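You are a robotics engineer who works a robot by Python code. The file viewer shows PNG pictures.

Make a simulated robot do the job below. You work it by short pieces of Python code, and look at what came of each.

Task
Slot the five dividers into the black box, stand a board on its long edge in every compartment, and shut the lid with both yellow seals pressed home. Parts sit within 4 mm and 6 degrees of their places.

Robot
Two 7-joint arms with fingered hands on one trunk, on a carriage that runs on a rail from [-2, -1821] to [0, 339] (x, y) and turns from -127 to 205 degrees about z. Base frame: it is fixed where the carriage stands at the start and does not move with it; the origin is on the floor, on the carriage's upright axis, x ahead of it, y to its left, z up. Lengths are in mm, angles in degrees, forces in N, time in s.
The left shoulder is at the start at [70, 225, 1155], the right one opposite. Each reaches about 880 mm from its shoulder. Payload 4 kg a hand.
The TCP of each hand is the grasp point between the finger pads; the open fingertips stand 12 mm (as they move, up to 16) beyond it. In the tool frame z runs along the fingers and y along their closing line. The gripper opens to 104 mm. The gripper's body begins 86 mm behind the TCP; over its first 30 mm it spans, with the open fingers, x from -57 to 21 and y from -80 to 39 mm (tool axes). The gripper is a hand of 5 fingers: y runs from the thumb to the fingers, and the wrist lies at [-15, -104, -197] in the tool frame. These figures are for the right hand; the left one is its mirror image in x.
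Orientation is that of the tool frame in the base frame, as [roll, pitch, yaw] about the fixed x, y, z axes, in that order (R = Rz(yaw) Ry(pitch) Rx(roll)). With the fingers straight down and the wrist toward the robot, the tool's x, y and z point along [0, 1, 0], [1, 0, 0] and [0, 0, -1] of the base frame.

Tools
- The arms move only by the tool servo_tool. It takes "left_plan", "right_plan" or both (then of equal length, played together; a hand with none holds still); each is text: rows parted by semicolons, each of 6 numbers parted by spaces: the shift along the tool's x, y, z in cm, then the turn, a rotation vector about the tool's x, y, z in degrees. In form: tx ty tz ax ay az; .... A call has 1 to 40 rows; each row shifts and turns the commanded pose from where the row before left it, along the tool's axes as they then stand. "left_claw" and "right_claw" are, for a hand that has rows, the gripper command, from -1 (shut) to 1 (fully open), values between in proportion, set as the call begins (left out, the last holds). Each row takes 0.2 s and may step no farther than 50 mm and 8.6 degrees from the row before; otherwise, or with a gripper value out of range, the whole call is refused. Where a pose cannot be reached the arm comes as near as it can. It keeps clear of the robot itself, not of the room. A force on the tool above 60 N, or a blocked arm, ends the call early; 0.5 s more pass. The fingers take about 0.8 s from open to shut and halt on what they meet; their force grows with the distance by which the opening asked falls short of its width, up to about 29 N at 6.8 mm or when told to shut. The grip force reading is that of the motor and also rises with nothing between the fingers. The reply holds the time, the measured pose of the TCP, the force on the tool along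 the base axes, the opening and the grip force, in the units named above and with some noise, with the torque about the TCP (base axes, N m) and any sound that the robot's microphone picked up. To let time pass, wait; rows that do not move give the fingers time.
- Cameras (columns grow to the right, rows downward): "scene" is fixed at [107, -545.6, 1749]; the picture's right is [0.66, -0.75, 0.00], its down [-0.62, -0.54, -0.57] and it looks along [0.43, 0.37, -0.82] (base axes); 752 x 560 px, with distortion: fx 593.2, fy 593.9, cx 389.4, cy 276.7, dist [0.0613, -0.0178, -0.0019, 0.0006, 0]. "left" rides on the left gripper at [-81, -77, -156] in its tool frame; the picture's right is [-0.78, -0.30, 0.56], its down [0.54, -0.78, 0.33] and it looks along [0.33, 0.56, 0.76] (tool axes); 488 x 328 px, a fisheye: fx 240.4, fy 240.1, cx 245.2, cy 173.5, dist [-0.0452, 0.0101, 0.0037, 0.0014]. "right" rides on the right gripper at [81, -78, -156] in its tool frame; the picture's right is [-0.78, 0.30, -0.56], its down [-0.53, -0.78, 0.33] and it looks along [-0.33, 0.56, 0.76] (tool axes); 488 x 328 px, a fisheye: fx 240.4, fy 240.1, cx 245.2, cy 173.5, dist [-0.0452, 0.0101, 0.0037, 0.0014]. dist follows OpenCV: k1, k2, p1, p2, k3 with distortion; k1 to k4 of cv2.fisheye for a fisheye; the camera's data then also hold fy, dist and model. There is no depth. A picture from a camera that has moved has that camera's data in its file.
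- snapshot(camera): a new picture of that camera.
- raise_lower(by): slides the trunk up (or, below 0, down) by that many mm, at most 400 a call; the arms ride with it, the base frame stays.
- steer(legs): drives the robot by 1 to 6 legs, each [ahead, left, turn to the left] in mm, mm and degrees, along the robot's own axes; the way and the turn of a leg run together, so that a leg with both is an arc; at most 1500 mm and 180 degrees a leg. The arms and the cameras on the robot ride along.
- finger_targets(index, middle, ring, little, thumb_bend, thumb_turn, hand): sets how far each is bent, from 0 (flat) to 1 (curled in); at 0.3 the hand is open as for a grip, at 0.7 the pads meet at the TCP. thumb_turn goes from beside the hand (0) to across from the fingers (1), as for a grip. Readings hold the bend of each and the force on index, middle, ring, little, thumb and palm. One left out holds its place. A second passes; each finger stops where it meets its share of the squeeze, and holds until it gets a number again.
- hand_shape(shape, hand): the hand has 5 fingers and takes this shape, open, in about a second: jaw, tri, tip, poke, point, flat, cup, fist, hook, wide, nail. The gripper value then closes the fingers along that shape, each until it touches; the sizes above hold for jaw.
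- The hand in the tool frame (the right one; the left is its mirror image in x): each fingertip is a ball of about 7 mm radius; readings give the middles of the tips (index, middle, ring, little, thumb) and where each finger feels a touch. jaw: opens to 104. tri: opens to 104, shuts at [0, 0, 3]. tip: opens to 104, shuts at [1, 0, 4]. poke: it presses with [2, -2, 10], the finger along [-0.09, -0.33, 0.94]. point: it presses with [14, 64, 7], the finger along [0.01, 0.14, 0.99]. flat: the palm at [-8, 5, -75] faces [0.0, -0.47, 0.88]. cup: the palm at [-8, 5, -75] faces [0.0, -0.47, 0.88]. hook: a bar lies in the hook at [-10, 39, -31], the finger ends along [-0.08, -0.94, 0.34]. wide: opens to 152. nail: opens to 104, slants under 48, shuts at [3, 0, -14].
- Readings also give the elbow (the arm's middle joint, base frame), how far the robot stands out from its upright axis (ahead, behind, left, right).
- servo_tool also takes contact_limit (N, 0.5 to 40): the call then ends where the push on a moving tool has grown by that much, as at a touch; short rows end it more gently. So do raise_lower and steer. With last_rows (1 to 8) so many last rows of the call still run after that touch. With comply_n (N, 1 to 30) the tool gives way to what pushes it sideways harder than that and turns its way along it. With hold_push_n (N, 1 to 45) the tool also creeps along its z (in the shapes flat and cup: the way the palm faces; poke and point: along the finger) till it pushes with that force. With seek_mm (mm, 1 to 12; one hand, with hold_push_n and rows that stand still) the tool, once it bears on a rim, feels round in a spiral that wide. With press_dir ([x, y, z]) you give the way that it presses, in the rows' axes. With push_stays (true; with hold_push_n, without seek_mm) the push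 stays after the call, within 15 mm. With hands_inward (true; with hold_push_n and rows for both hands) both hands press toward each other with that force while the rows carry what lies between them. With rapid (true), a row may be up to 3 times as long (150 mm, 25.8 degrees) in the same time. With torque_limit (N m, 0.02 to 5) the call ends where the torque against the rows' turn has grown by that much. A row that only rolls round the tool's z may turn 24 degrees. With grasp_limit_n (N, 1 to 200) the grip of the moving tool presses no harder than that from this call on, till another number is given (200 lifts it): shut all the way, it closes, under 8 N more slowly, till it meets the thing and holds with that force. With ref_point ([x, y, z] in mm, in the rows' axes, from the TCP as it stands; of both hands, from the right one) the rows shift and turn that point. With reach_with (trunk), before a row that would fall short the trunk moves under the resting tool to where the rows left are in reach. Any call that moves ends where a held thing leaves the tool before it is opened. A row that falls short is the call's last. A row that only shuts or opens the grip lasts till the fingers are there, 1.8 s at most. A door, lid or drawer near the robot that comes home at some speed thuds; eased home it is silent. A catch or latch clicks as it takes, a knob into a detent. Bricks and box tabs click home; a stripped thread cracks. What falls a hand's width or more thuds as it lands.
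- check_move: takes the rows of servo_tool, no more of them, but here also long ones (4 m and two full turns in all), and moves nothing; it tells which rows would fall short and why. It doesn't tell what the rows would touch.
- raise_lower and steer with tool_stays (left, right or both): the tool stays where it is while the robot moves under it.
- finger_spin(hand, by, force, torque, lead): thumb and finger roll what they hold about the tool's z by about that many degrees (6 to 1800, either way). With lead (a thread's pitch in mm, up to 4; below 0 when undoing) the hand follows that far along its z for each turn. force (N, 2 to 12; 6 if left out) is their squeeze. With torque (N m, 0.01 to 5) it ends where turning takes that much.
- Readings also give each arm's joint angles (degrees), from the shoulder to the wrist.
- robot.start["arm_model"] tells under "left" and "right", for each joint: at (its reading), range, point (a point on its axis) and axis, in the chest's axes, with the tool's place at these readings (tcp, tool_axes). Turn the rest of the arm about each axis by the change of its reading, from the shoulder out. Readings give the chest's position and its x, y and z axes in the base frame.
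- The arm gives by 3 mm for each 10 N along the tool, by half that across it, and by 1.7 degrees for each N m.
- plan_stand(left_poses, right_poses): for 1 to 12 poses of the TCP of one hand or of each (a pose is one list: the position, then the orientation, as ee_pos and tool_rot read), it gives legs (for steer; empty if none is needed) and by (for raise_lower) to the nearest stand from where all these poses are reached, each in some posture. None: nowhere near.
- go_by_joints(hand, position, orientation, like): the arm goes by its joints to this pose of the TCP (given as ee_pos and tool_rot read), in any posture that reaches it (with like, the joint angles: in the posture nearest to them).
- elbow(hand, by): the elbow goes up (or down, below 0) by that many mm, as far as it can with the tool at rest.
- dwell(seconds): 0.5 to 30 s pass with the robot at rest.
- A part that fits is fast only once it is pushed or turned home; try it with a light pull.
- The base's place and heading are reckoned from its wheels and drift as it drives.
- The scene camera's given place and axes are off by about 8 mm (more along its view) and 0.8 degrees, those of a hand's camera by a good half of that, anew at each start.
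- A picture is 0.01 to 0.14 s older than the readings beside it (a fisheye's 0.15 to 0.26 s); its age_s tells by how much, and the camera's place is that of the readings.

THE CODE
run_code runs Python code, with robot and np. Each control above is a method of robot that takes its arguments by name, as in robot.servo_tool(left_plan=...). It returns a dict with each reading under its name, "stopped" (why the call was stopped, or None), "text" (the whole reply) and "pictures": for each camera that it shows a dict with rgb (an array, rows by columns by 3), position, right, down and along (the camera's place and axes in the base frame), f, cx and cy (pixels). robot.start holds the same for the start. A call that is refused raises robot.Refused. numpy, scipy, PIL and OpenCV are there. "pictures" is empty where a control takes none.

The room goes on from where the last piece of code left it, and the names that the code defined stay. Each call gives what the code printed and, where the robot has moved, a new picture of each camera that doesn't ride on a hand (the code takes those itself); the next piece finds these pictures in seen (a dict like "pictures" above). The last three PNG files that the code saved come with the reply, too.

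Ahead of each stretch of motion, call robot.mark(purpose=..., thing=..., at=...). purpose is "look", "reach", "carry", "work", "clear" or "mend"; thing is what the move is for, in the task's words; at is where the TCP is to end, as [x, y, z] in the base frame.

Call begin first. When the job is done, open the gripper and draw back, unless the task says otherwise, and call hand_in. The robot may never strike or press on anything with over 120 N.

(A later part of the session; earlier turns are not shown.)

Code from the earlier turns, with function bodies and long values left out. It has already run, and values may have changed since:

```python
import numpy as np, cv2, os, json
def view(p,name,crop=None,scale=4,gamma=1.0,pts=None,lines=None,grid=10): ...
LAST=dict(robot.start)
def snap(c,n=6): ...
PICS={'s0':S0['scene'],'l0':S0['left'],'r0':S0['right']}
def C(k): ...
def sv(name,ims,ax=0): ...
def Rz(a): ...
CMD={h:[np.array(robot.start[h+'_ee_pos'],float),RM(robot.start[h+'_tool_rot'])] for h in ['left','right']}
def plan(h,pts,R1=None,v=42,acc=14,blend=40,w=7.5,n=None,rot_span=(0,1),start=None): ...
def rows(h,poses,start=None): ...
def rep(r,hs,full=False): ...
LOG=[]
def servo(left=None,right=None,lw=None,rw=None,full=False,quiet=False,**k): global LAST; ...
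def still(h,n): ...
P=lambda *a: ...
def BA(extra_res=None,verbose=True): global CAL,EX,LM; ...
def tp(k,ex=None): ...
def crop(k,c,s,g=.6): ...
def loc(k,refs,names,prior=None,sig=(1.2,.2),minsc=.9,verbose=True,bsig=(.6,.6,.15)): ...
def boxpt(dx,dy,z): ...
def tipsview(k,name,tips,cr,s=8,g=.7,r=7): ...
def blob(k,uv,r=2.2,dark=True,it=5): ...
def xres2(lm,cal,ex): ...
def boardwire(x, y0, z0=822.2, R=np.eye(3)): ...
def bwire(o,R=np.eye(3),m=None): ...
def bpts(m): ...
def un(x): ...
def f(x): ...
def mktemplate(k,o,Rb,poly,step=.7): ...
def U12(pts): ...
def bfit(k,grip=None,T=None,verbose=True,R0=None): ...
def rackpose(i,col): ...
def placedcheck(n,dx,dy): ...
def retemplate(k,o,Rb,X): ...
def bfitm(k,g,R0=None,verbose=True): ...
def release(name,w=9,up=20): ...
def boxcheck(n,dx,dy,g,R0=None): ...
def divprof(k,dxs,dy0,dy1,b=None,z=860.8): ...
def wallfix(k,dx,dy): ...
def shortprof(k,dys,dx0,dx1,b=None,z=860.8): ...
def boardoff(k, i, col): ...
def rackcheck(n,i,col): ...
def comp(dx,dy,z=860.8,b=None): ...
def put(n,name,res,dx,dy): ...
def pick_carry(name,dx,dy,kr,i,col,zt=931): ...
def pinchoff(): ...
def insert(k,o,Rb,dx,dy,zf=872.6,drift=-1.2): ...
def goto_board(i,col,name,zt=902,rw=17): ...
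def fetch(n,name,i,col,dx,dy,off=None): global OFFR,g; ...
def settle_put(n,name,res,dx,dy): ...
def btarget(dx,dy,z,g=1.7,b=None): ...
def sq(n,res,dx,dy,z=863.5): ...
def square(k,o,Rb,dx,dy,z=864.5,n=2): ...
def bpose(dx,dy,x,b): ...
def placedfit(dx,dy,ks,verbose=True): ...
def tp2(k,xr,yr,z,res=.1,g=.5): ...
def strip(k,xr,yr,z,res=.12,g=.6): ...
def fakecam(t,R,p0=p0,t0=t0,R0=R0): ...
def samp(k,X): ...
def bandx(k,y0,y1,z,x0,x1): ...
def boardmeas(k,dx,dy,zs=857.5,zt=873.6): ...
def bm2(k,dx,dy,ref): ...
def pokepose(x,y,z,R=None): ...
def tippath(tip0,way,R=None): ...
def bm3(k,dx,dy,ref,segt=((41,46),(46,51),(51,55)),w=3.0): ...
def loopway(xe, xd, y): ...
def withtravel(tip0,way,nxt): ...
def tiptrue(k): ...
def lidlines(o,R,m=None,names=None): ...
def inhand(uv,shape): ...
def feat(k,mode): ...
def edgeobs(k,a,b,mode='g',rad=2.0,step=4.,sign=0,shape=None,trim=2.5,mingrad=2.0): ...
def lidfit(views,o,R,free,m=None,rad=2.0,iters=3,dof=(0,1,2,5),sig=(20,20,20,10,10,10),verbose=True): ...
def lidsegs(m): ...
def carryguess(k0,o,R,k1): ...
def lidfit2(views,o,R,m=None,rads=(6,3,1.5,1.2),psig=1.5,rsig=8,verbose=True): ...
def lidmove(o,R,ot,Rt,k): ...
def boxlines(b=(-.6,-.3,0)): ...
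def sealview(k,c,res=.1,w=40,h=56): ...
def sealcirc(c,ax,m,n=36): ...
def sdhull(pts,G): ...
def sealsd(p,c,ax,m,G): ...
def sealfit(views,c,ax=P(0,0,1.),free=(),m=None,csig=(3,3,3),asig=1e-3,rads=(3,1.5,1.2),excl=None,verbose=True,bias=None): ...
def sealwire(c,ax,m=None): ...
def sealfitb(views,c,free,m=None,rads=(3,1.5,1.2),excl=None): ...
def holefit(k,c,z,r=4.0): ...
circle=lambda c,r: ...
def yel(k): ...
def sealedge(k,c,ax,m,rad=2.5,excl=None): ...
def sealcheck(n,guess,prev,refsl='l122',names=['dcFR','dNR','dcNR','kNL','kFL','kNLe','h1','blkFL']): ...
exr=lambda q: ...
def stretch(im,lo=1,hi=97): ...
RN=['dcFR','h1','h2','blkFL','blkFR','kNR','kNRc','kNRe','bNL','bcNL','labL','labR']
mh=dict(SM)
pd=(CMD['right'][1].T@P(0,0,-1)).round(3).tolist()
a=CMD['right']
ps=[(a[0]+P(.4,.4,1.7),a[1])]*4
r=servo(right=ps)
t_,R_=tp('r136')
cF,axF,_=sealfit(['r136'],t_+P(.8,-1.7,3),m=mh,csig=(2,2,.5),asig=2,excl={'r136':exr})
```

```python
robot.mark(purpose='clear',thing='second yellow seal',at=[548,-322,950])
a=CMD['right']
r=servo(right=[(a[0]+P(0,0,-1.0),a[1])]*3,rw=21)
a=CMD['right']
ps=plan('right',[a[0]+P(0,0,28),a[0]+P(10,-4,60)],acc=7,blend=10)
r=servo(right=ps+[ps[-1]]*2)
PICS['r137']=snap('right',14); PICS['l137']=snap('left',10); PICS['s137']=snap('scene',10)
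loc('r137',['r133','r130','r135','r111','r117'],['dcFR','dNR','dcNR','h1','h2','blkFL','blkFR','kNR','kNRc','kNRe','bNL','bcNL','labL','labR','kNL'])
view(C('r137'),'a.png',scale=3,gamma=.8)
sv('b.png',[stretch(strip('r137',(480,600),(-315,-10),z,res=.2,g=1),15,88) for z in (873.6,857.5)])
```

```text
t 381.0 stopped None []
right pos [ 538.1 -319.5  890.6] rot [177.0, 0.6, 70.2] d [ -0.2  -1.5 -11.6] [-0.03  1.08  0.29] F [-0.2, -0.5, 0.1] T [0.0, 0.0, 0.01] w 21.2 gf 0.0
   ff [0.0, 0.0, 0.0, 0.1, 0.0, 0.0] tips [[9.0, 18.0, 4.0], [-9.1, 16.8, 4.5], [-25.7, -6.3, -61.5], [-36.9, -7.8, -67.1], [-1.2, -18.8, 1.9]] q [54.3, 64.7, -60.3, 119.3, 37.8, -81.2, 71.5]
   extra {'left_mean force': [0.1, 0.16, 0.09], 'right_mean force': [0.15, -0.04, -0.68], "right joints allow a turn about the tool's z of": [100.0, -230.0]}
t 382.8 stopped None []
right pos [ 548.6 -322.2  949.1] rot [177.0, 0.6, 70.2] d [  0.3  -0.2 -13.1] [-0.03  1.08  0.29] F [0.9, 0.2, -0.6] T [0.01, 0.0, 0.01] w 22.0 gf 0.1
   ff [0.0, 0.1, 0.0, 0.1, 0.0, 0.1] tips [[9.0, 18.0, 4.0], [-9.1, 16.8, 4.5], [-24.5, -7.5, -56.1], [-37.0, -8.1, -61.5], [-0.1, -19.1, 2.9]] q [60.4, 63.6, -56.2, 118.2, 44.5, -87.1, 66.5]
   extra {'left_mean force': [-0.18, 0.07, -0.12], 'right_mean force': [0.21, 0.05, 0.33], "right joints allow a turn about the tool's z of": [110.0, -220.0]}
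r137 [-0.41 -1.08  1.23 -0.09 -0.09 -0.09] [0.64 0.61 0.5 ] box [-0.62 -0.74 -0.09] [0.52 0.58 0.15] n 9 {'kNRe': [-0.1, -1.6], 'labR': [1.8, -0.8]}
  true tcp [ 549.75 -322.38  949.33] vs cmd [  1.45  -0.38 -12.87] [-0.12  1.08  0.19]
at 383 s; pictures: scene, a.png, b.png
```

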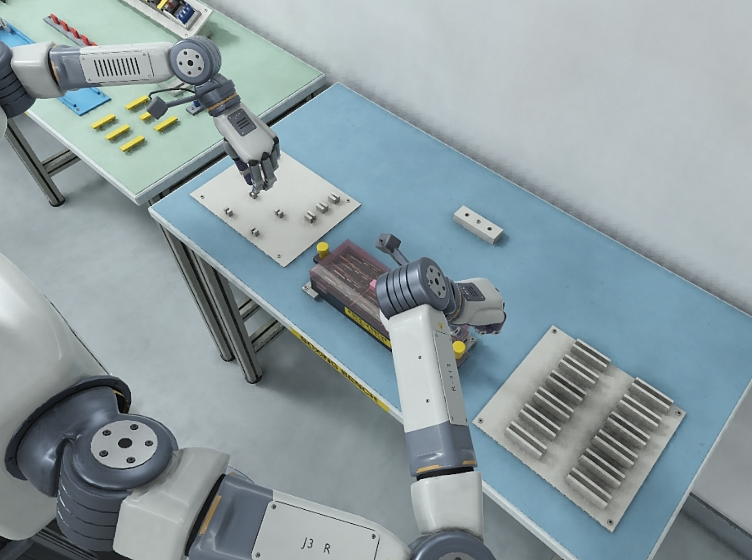

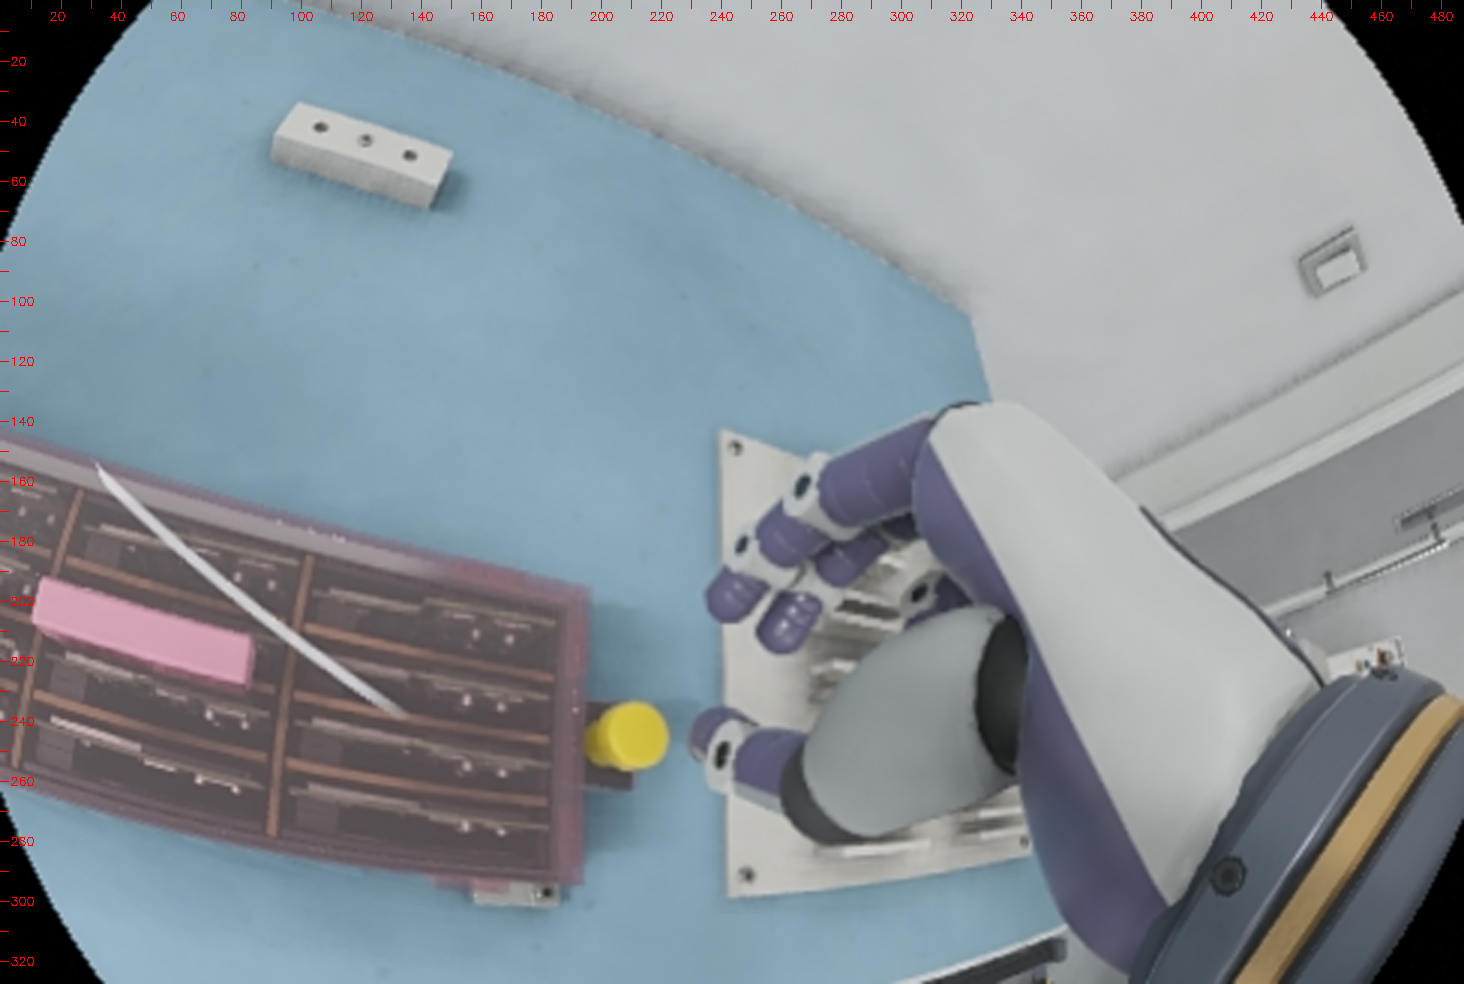

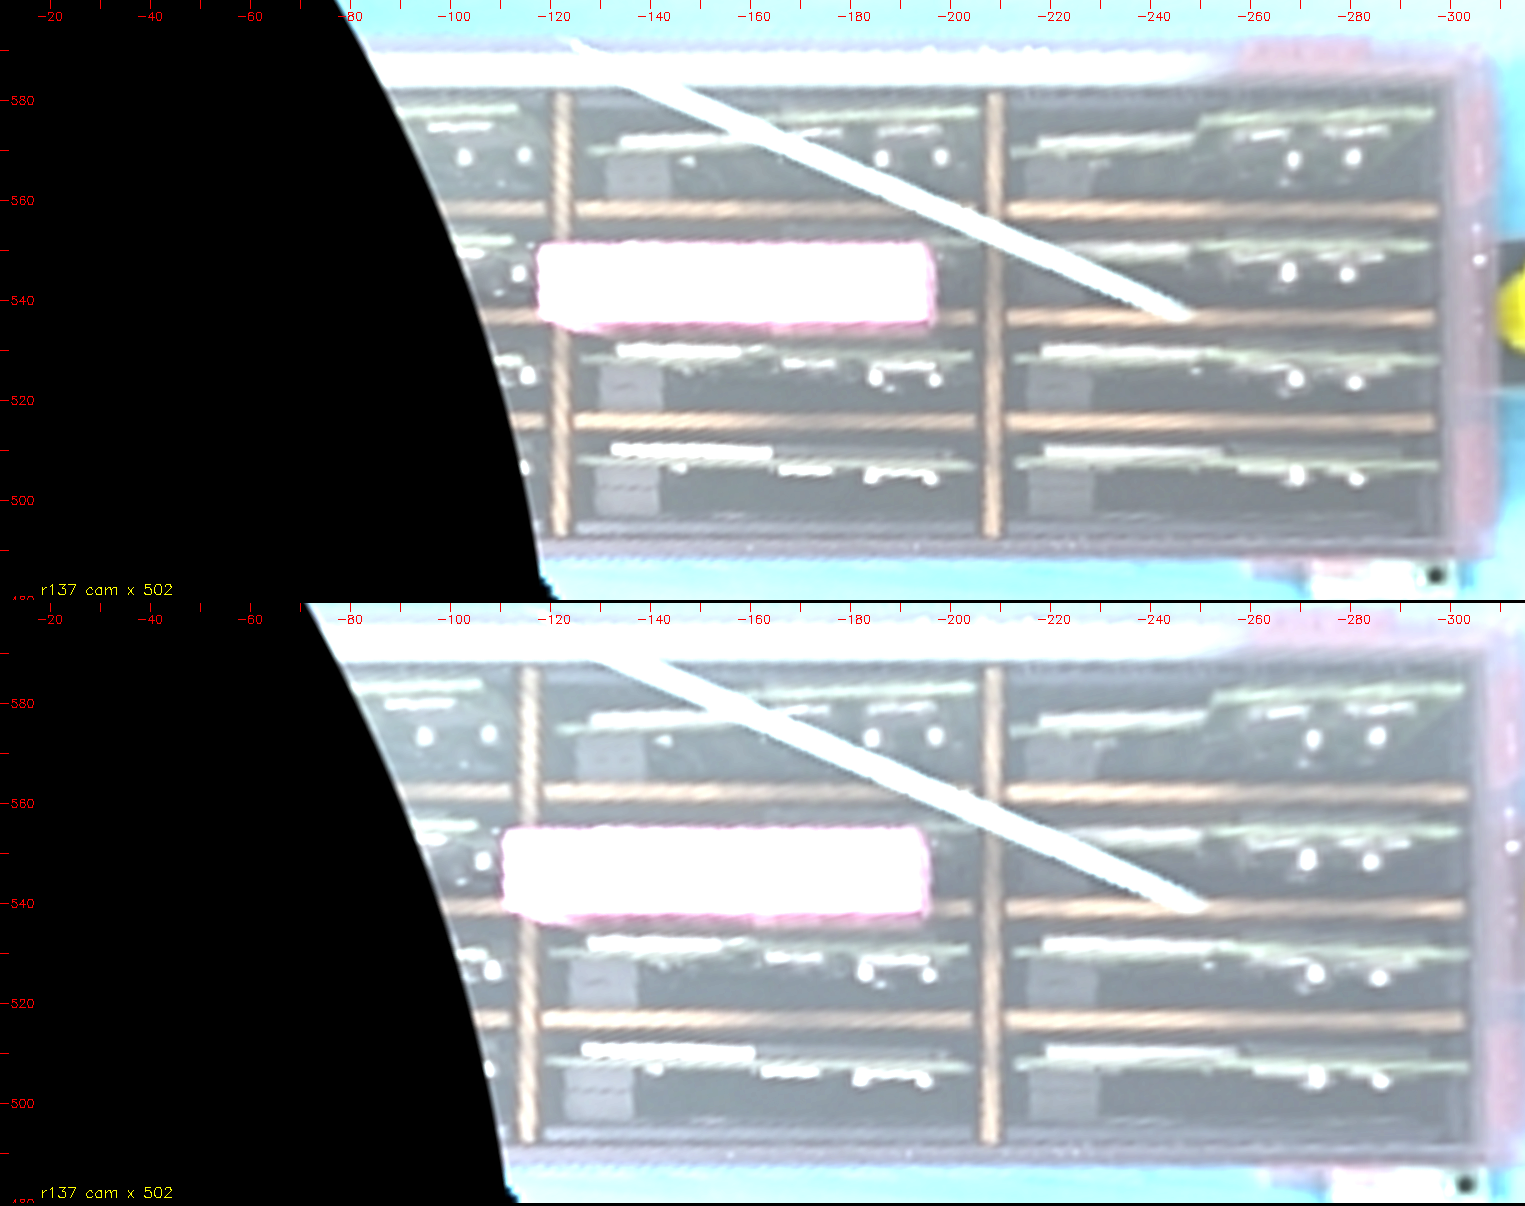

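```python
pr=EX['l122'].copy(); pr[:3]+=PICS['l122']['position']-PICS['l137']['position']
loc('l137',['l122'],['kNL','kNR','kNLe','kFL','dNR','dcNR','bNL','bcNL','dNL'],prior=pr,sig=(.5,.1))
print('seal 1'); sA=sealfit(['l137','s137'],P(539.3,-3.5,892.5),m=mh,csig=(3,3,3),asig=3)
print('seal 2'); sB=sealfit(['r137','s137'],P(539.3,-320.3,892.5),m=mh,csig=(3,3,3),asig=3)
for dx in (-33,-11,11,33):
    for dy in (0,-91):
        x0=boxpt(dx,dy,0)[0]+.7
        xs,yw,ln,e=bm2('r137',dx,dy,[x0]*6 if dx<30 else [575]*3+[576.5]*3); print(dx,dy,xs.round(1),'yaw %.1f lean %.1f res %.2f'%(yw,ln,e))
sv('a.png',[crop('l137',(185,30,300,170),7,.8),crop('s137',(295,225,375,305),8,.8)],1)
```

```text
l137 [-1.11 -0.45  0.81  0.11 -0.16 -0.19] [0.38 0.32 0.45] box [ 0.2  -1.   -0.03] [0.6  0.6  0.15] n 6 {}
  true tcp [529.59 151.99 959.67] vs cmd [-0.41  1.99 -0.33] [-0.19  0.09 -0.4 ]
seal 1
top [540.28  -4.56 892.92] tilt(x,y deg) [ 0.4 -1.6] tip [540.09  -3.77 865.19] sd [0.16 0.24 0.2  0.98 0.58] {} [(62, 0.02, 0.17), (41, -0.1, 0.23)]
seal 2
top [ 538.88 -320.24  893.08] tilt(x,y deg) [0.  0.6] tip [ 538.86 -320.51  865.34] sd [0.1  0.15 0.22 0.48 0.42] {} [(79, 0.04, 0.17), (43, -0.2, 0.38)]
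-33 0 [nan nan nan nan nan nan] yaw nan lean nan res nan
-33 -91 [nan nan nan nan nan nan] yaw nan lean nan res nan
-11 0 [nan nan nan nan nan nan] yaw nan lean nan res nan
-11 -91 [nan nan nan nan nan nan] yaw nan lean nan res nan
11 0 [nan nan nan nan nan nan] yaw nan lean nan res nan
11 -91 [nan nan nan nan nan nan] yaw nan lean nan res nan
33 0 [nan nan nan nan nan nan] yaw nan lean nan res nan
33 -91 [nan nan nan nan nan nan] yaw nan lean nan res nan
at 383 s; pictures: a.png
```

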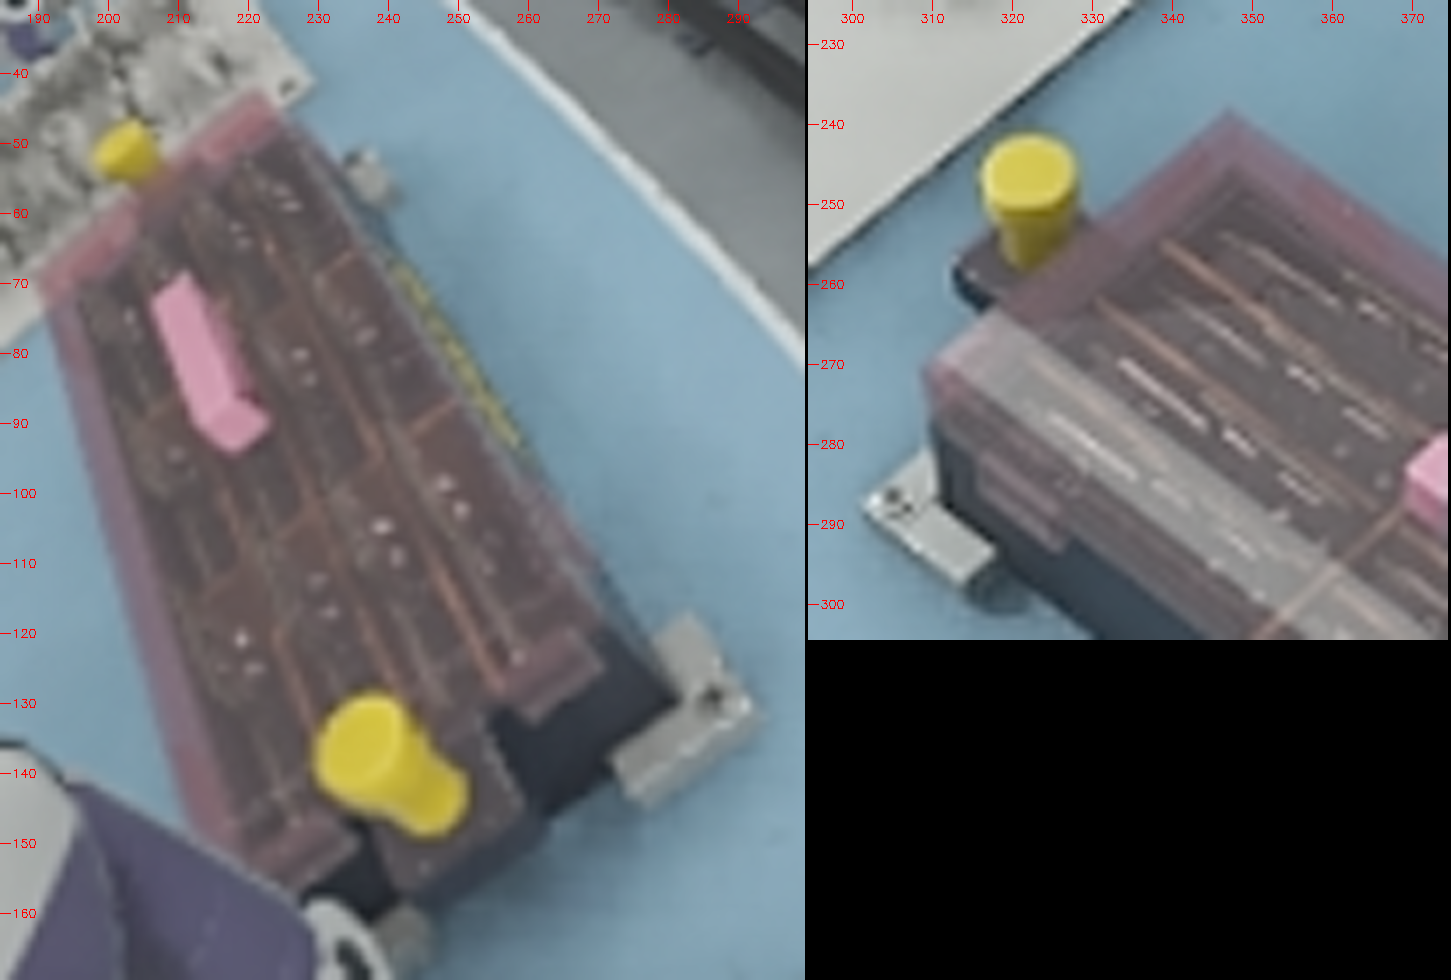

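```python
def bandx(k,y0,y1,z,x0,x1):
    xs=np.arange(x0,x1,.1); ys=np.linspace(y0,y1,15)
    X=np.array([[x,y,z] for y in ys for x in xs]); c=samp(k,X).reshape(len(ys),len(xs),3).mean(0)
    g=c[:,1]-c[:,2]; g=g-g.min()
    i=g.argmax(); m=(np.abs(xs-xs[i])<1.6); w=np.clip(g-.6*g[i],0,None)*m
    return (w@xs)/w.sum(),g[i]
for k,cells in (('r137',[(dx,dy) for dx in (-33,-11,11,33) for dy in (0,-91)]),('r133',[(dx,-91) for dx in (-33,-11,11,33)]),('r130',[(dx,91) for dx in (-11,11,33)]),('r122',[(-33,91)])):
    for dx,dy in cells:
        x0=boxpt(dx,dy,0)[0]+.7
        xs,yw,ln,e=bm2(k,dx,dy,[x0]*6 if dx<30 else [575]*3+[576.5]*3); print(k,dx,dy,xs.round(1),'yaw %.1f lean %.1f res %.2f'%(yw,ln,e))
robot.mark(purpose='clear',thing='black box',at=[470,-430,1000])
a=CMD['right']
ps=plan('right',[a[0]+P(-75,-110,50)],Rz(15)@a[1])
pl=plan('left',[CMD['left'][0]+P(-50,50,35)],n=len(ps))
r=robot.servo_tool(right_plan=rows('right',ps),left_plan=rows('left',pl),right_claw=1,left_claw=1); LAST.update(r); LOG.append(r); rep(r,['left','right'],False)
CMD['right']=list(ps[-1]); CMD['left']=list(pl[-1])
PICS['s138']=snap('scene',10)
view(C('s138'),'a.png',crop=(280,200,520,400),scale=6,gamma=.85)
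```

```text
r137 -33 0 [508.8 508.5 508.4 507.2 507.2 506.8] yaw -1.1 lean -2.2 res 0.13
r137 -33 -91 [508.5 508.4 508.2 507.4 507.3 507. ] yaw -0.9 lean -1.7 res 0.03
r137 -11 0 [530.4 530.  530.  529.1 529.  528.7] yaw -1.0 lean -1.5 res 0.13
r137 -11 -91 [530.4 530.1 529.9 528.8 528.6 528.3] yaw -1.5 lean -1.5 res 0.04
r137 11 0 [554.  554.  554.  553.3 553.4 553.2] yaw -0.2 lean -2.0 res 0.12
r137 11 -91 [553.5 552.7 552.  550.9 550.9 550.8] yaw -1.7 lean -2.0 res 0.50
r137 33 0 [575.1 575.5 575.7 576.4 576.7 577.2] yaw 2.0 lean -0.7 res 0.11
r137 33 -91 [575.  575.3 575.4 576.1 576.6 576.9] yaw 1.7 lean -0.1 res 0.11
r133 -33 -91 [508.9 508.8 508.7 508.1 508.  507.7] yaw -0.8 lean -0.9 res 0.05
r133 -11 -91 [530.5 531.1 530.5 529.5 529.3 528.8] yaw -1.1 lean -2.4 res 0.42
r133 11 -91 [552.5 552.7 552.7 551.7 551.7 551.6] yaw 0.0 lean -3.6 res 0.12
r133 33 -91 [575.4 575.7 576.2 576.9 577.3 577.7] yaw 2.1 lean -0.2 res 0.06
r130 -11 91 [527.9 530.9 530.5 529.1 529.  528.8] yaw 2.6 lean -10.0 res 1.50
r130 11 91 [552.9 552.9 553.  553.1 552.7 552.8] yaw -0.3 lean 0.6 res 0.16
r130 33 91 [575.6 576.1 576.3 577.1 577.8 578.1] yaw 2.3 lean -0.4 res 0.13
r122 -33 91 [508.2 508.5 508.5 507.7 507.9 508.1] yaw 1.0 lean -4.5 res 0.10
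t 384.6 stopped None []
left pos [479.2 202.3 996.2] rot [179.8, 0.3, -0.2] d [-50.8  52.3  36.2] [-0.2  0.3 -0.2] F [0.7, 0.8, -1.0] T [-0.04, 0.01, 0.02] w 96.1 gf 0.0
   ff [0.1, 0.0, 0.1, 0.0, 0.1, 0.0] tips [[-8.5, 57.7, 3.3], [9.1, 59.4, 4.5], [25.6, -7.0, -55.7], [37.2, -8.1, -62.3], [0.3, -59.6, 1.2]] q [89.1, 60.9, -81.6, 104.6, 119.0, -72.0, -48.9]
right pos [ 476.7 -431.6 1001. ] rot [176.8, 0.5, 84.9] d [ -71.6 -109.6   38.8] [-0.12  0.85 14.99] F [-1.2, 0.2, 0.2] T [0.0, 0.01, -0.02] w 99.2 gf 0.0
   ff [0.1, 0.0, 0.1, 0.0, 0.0, 0.1] tips [[9.2, 58.3, 3.1], [-8.9, 58.8, 3.6], [-24.5, -7.5, -56.1], [-37.0, -8.1, -61.5], [1.5, -59.5, 2.7]] q [56.5, 94.4, -50.3, 120.8, 71.6, -61.1, 37.7]
   extra {"left joints allow a turn about the tool's z of": [140.0, -210.0], "right joints allow a turn about the tool's z of": [70.0, -200.0]}
at 386 s; pictures: scene, a.png
```

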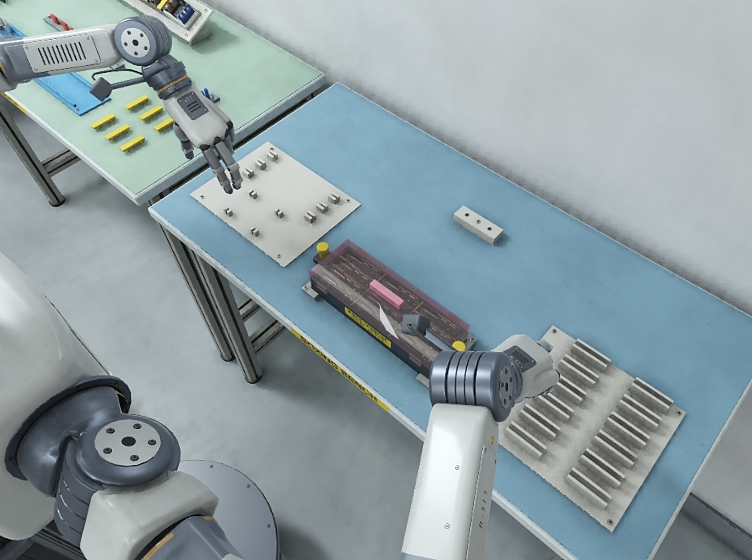

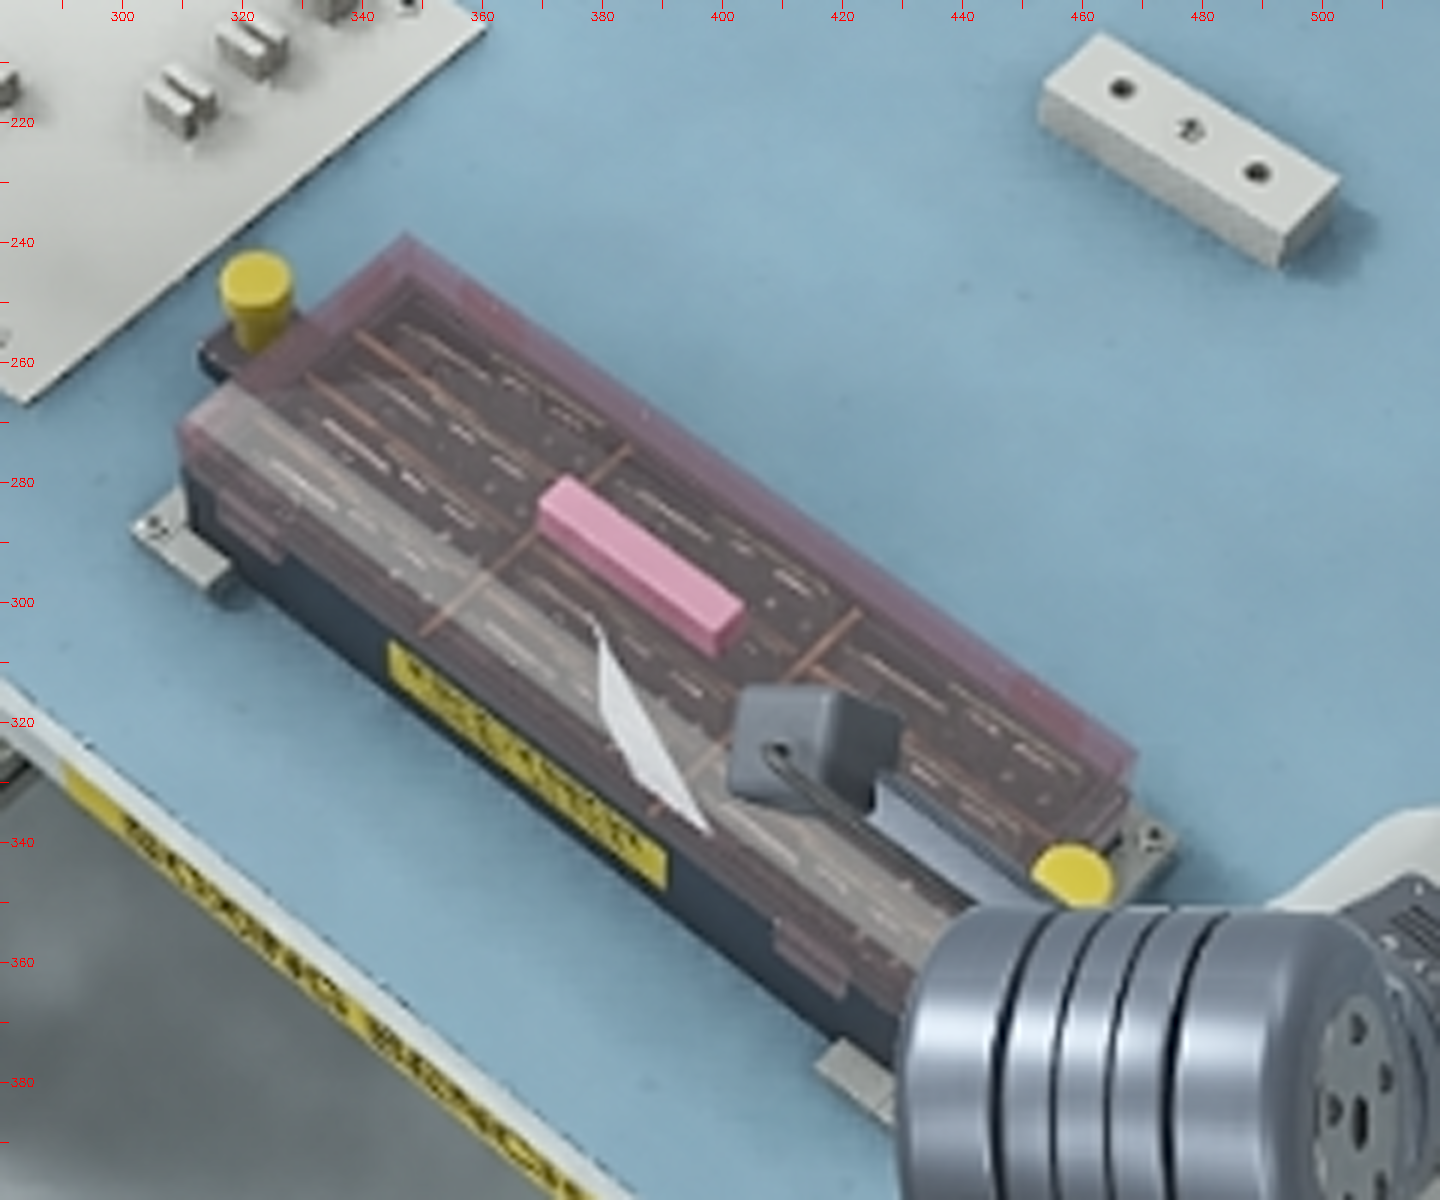

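Request:
hand_in()

```text
Handed in.
```

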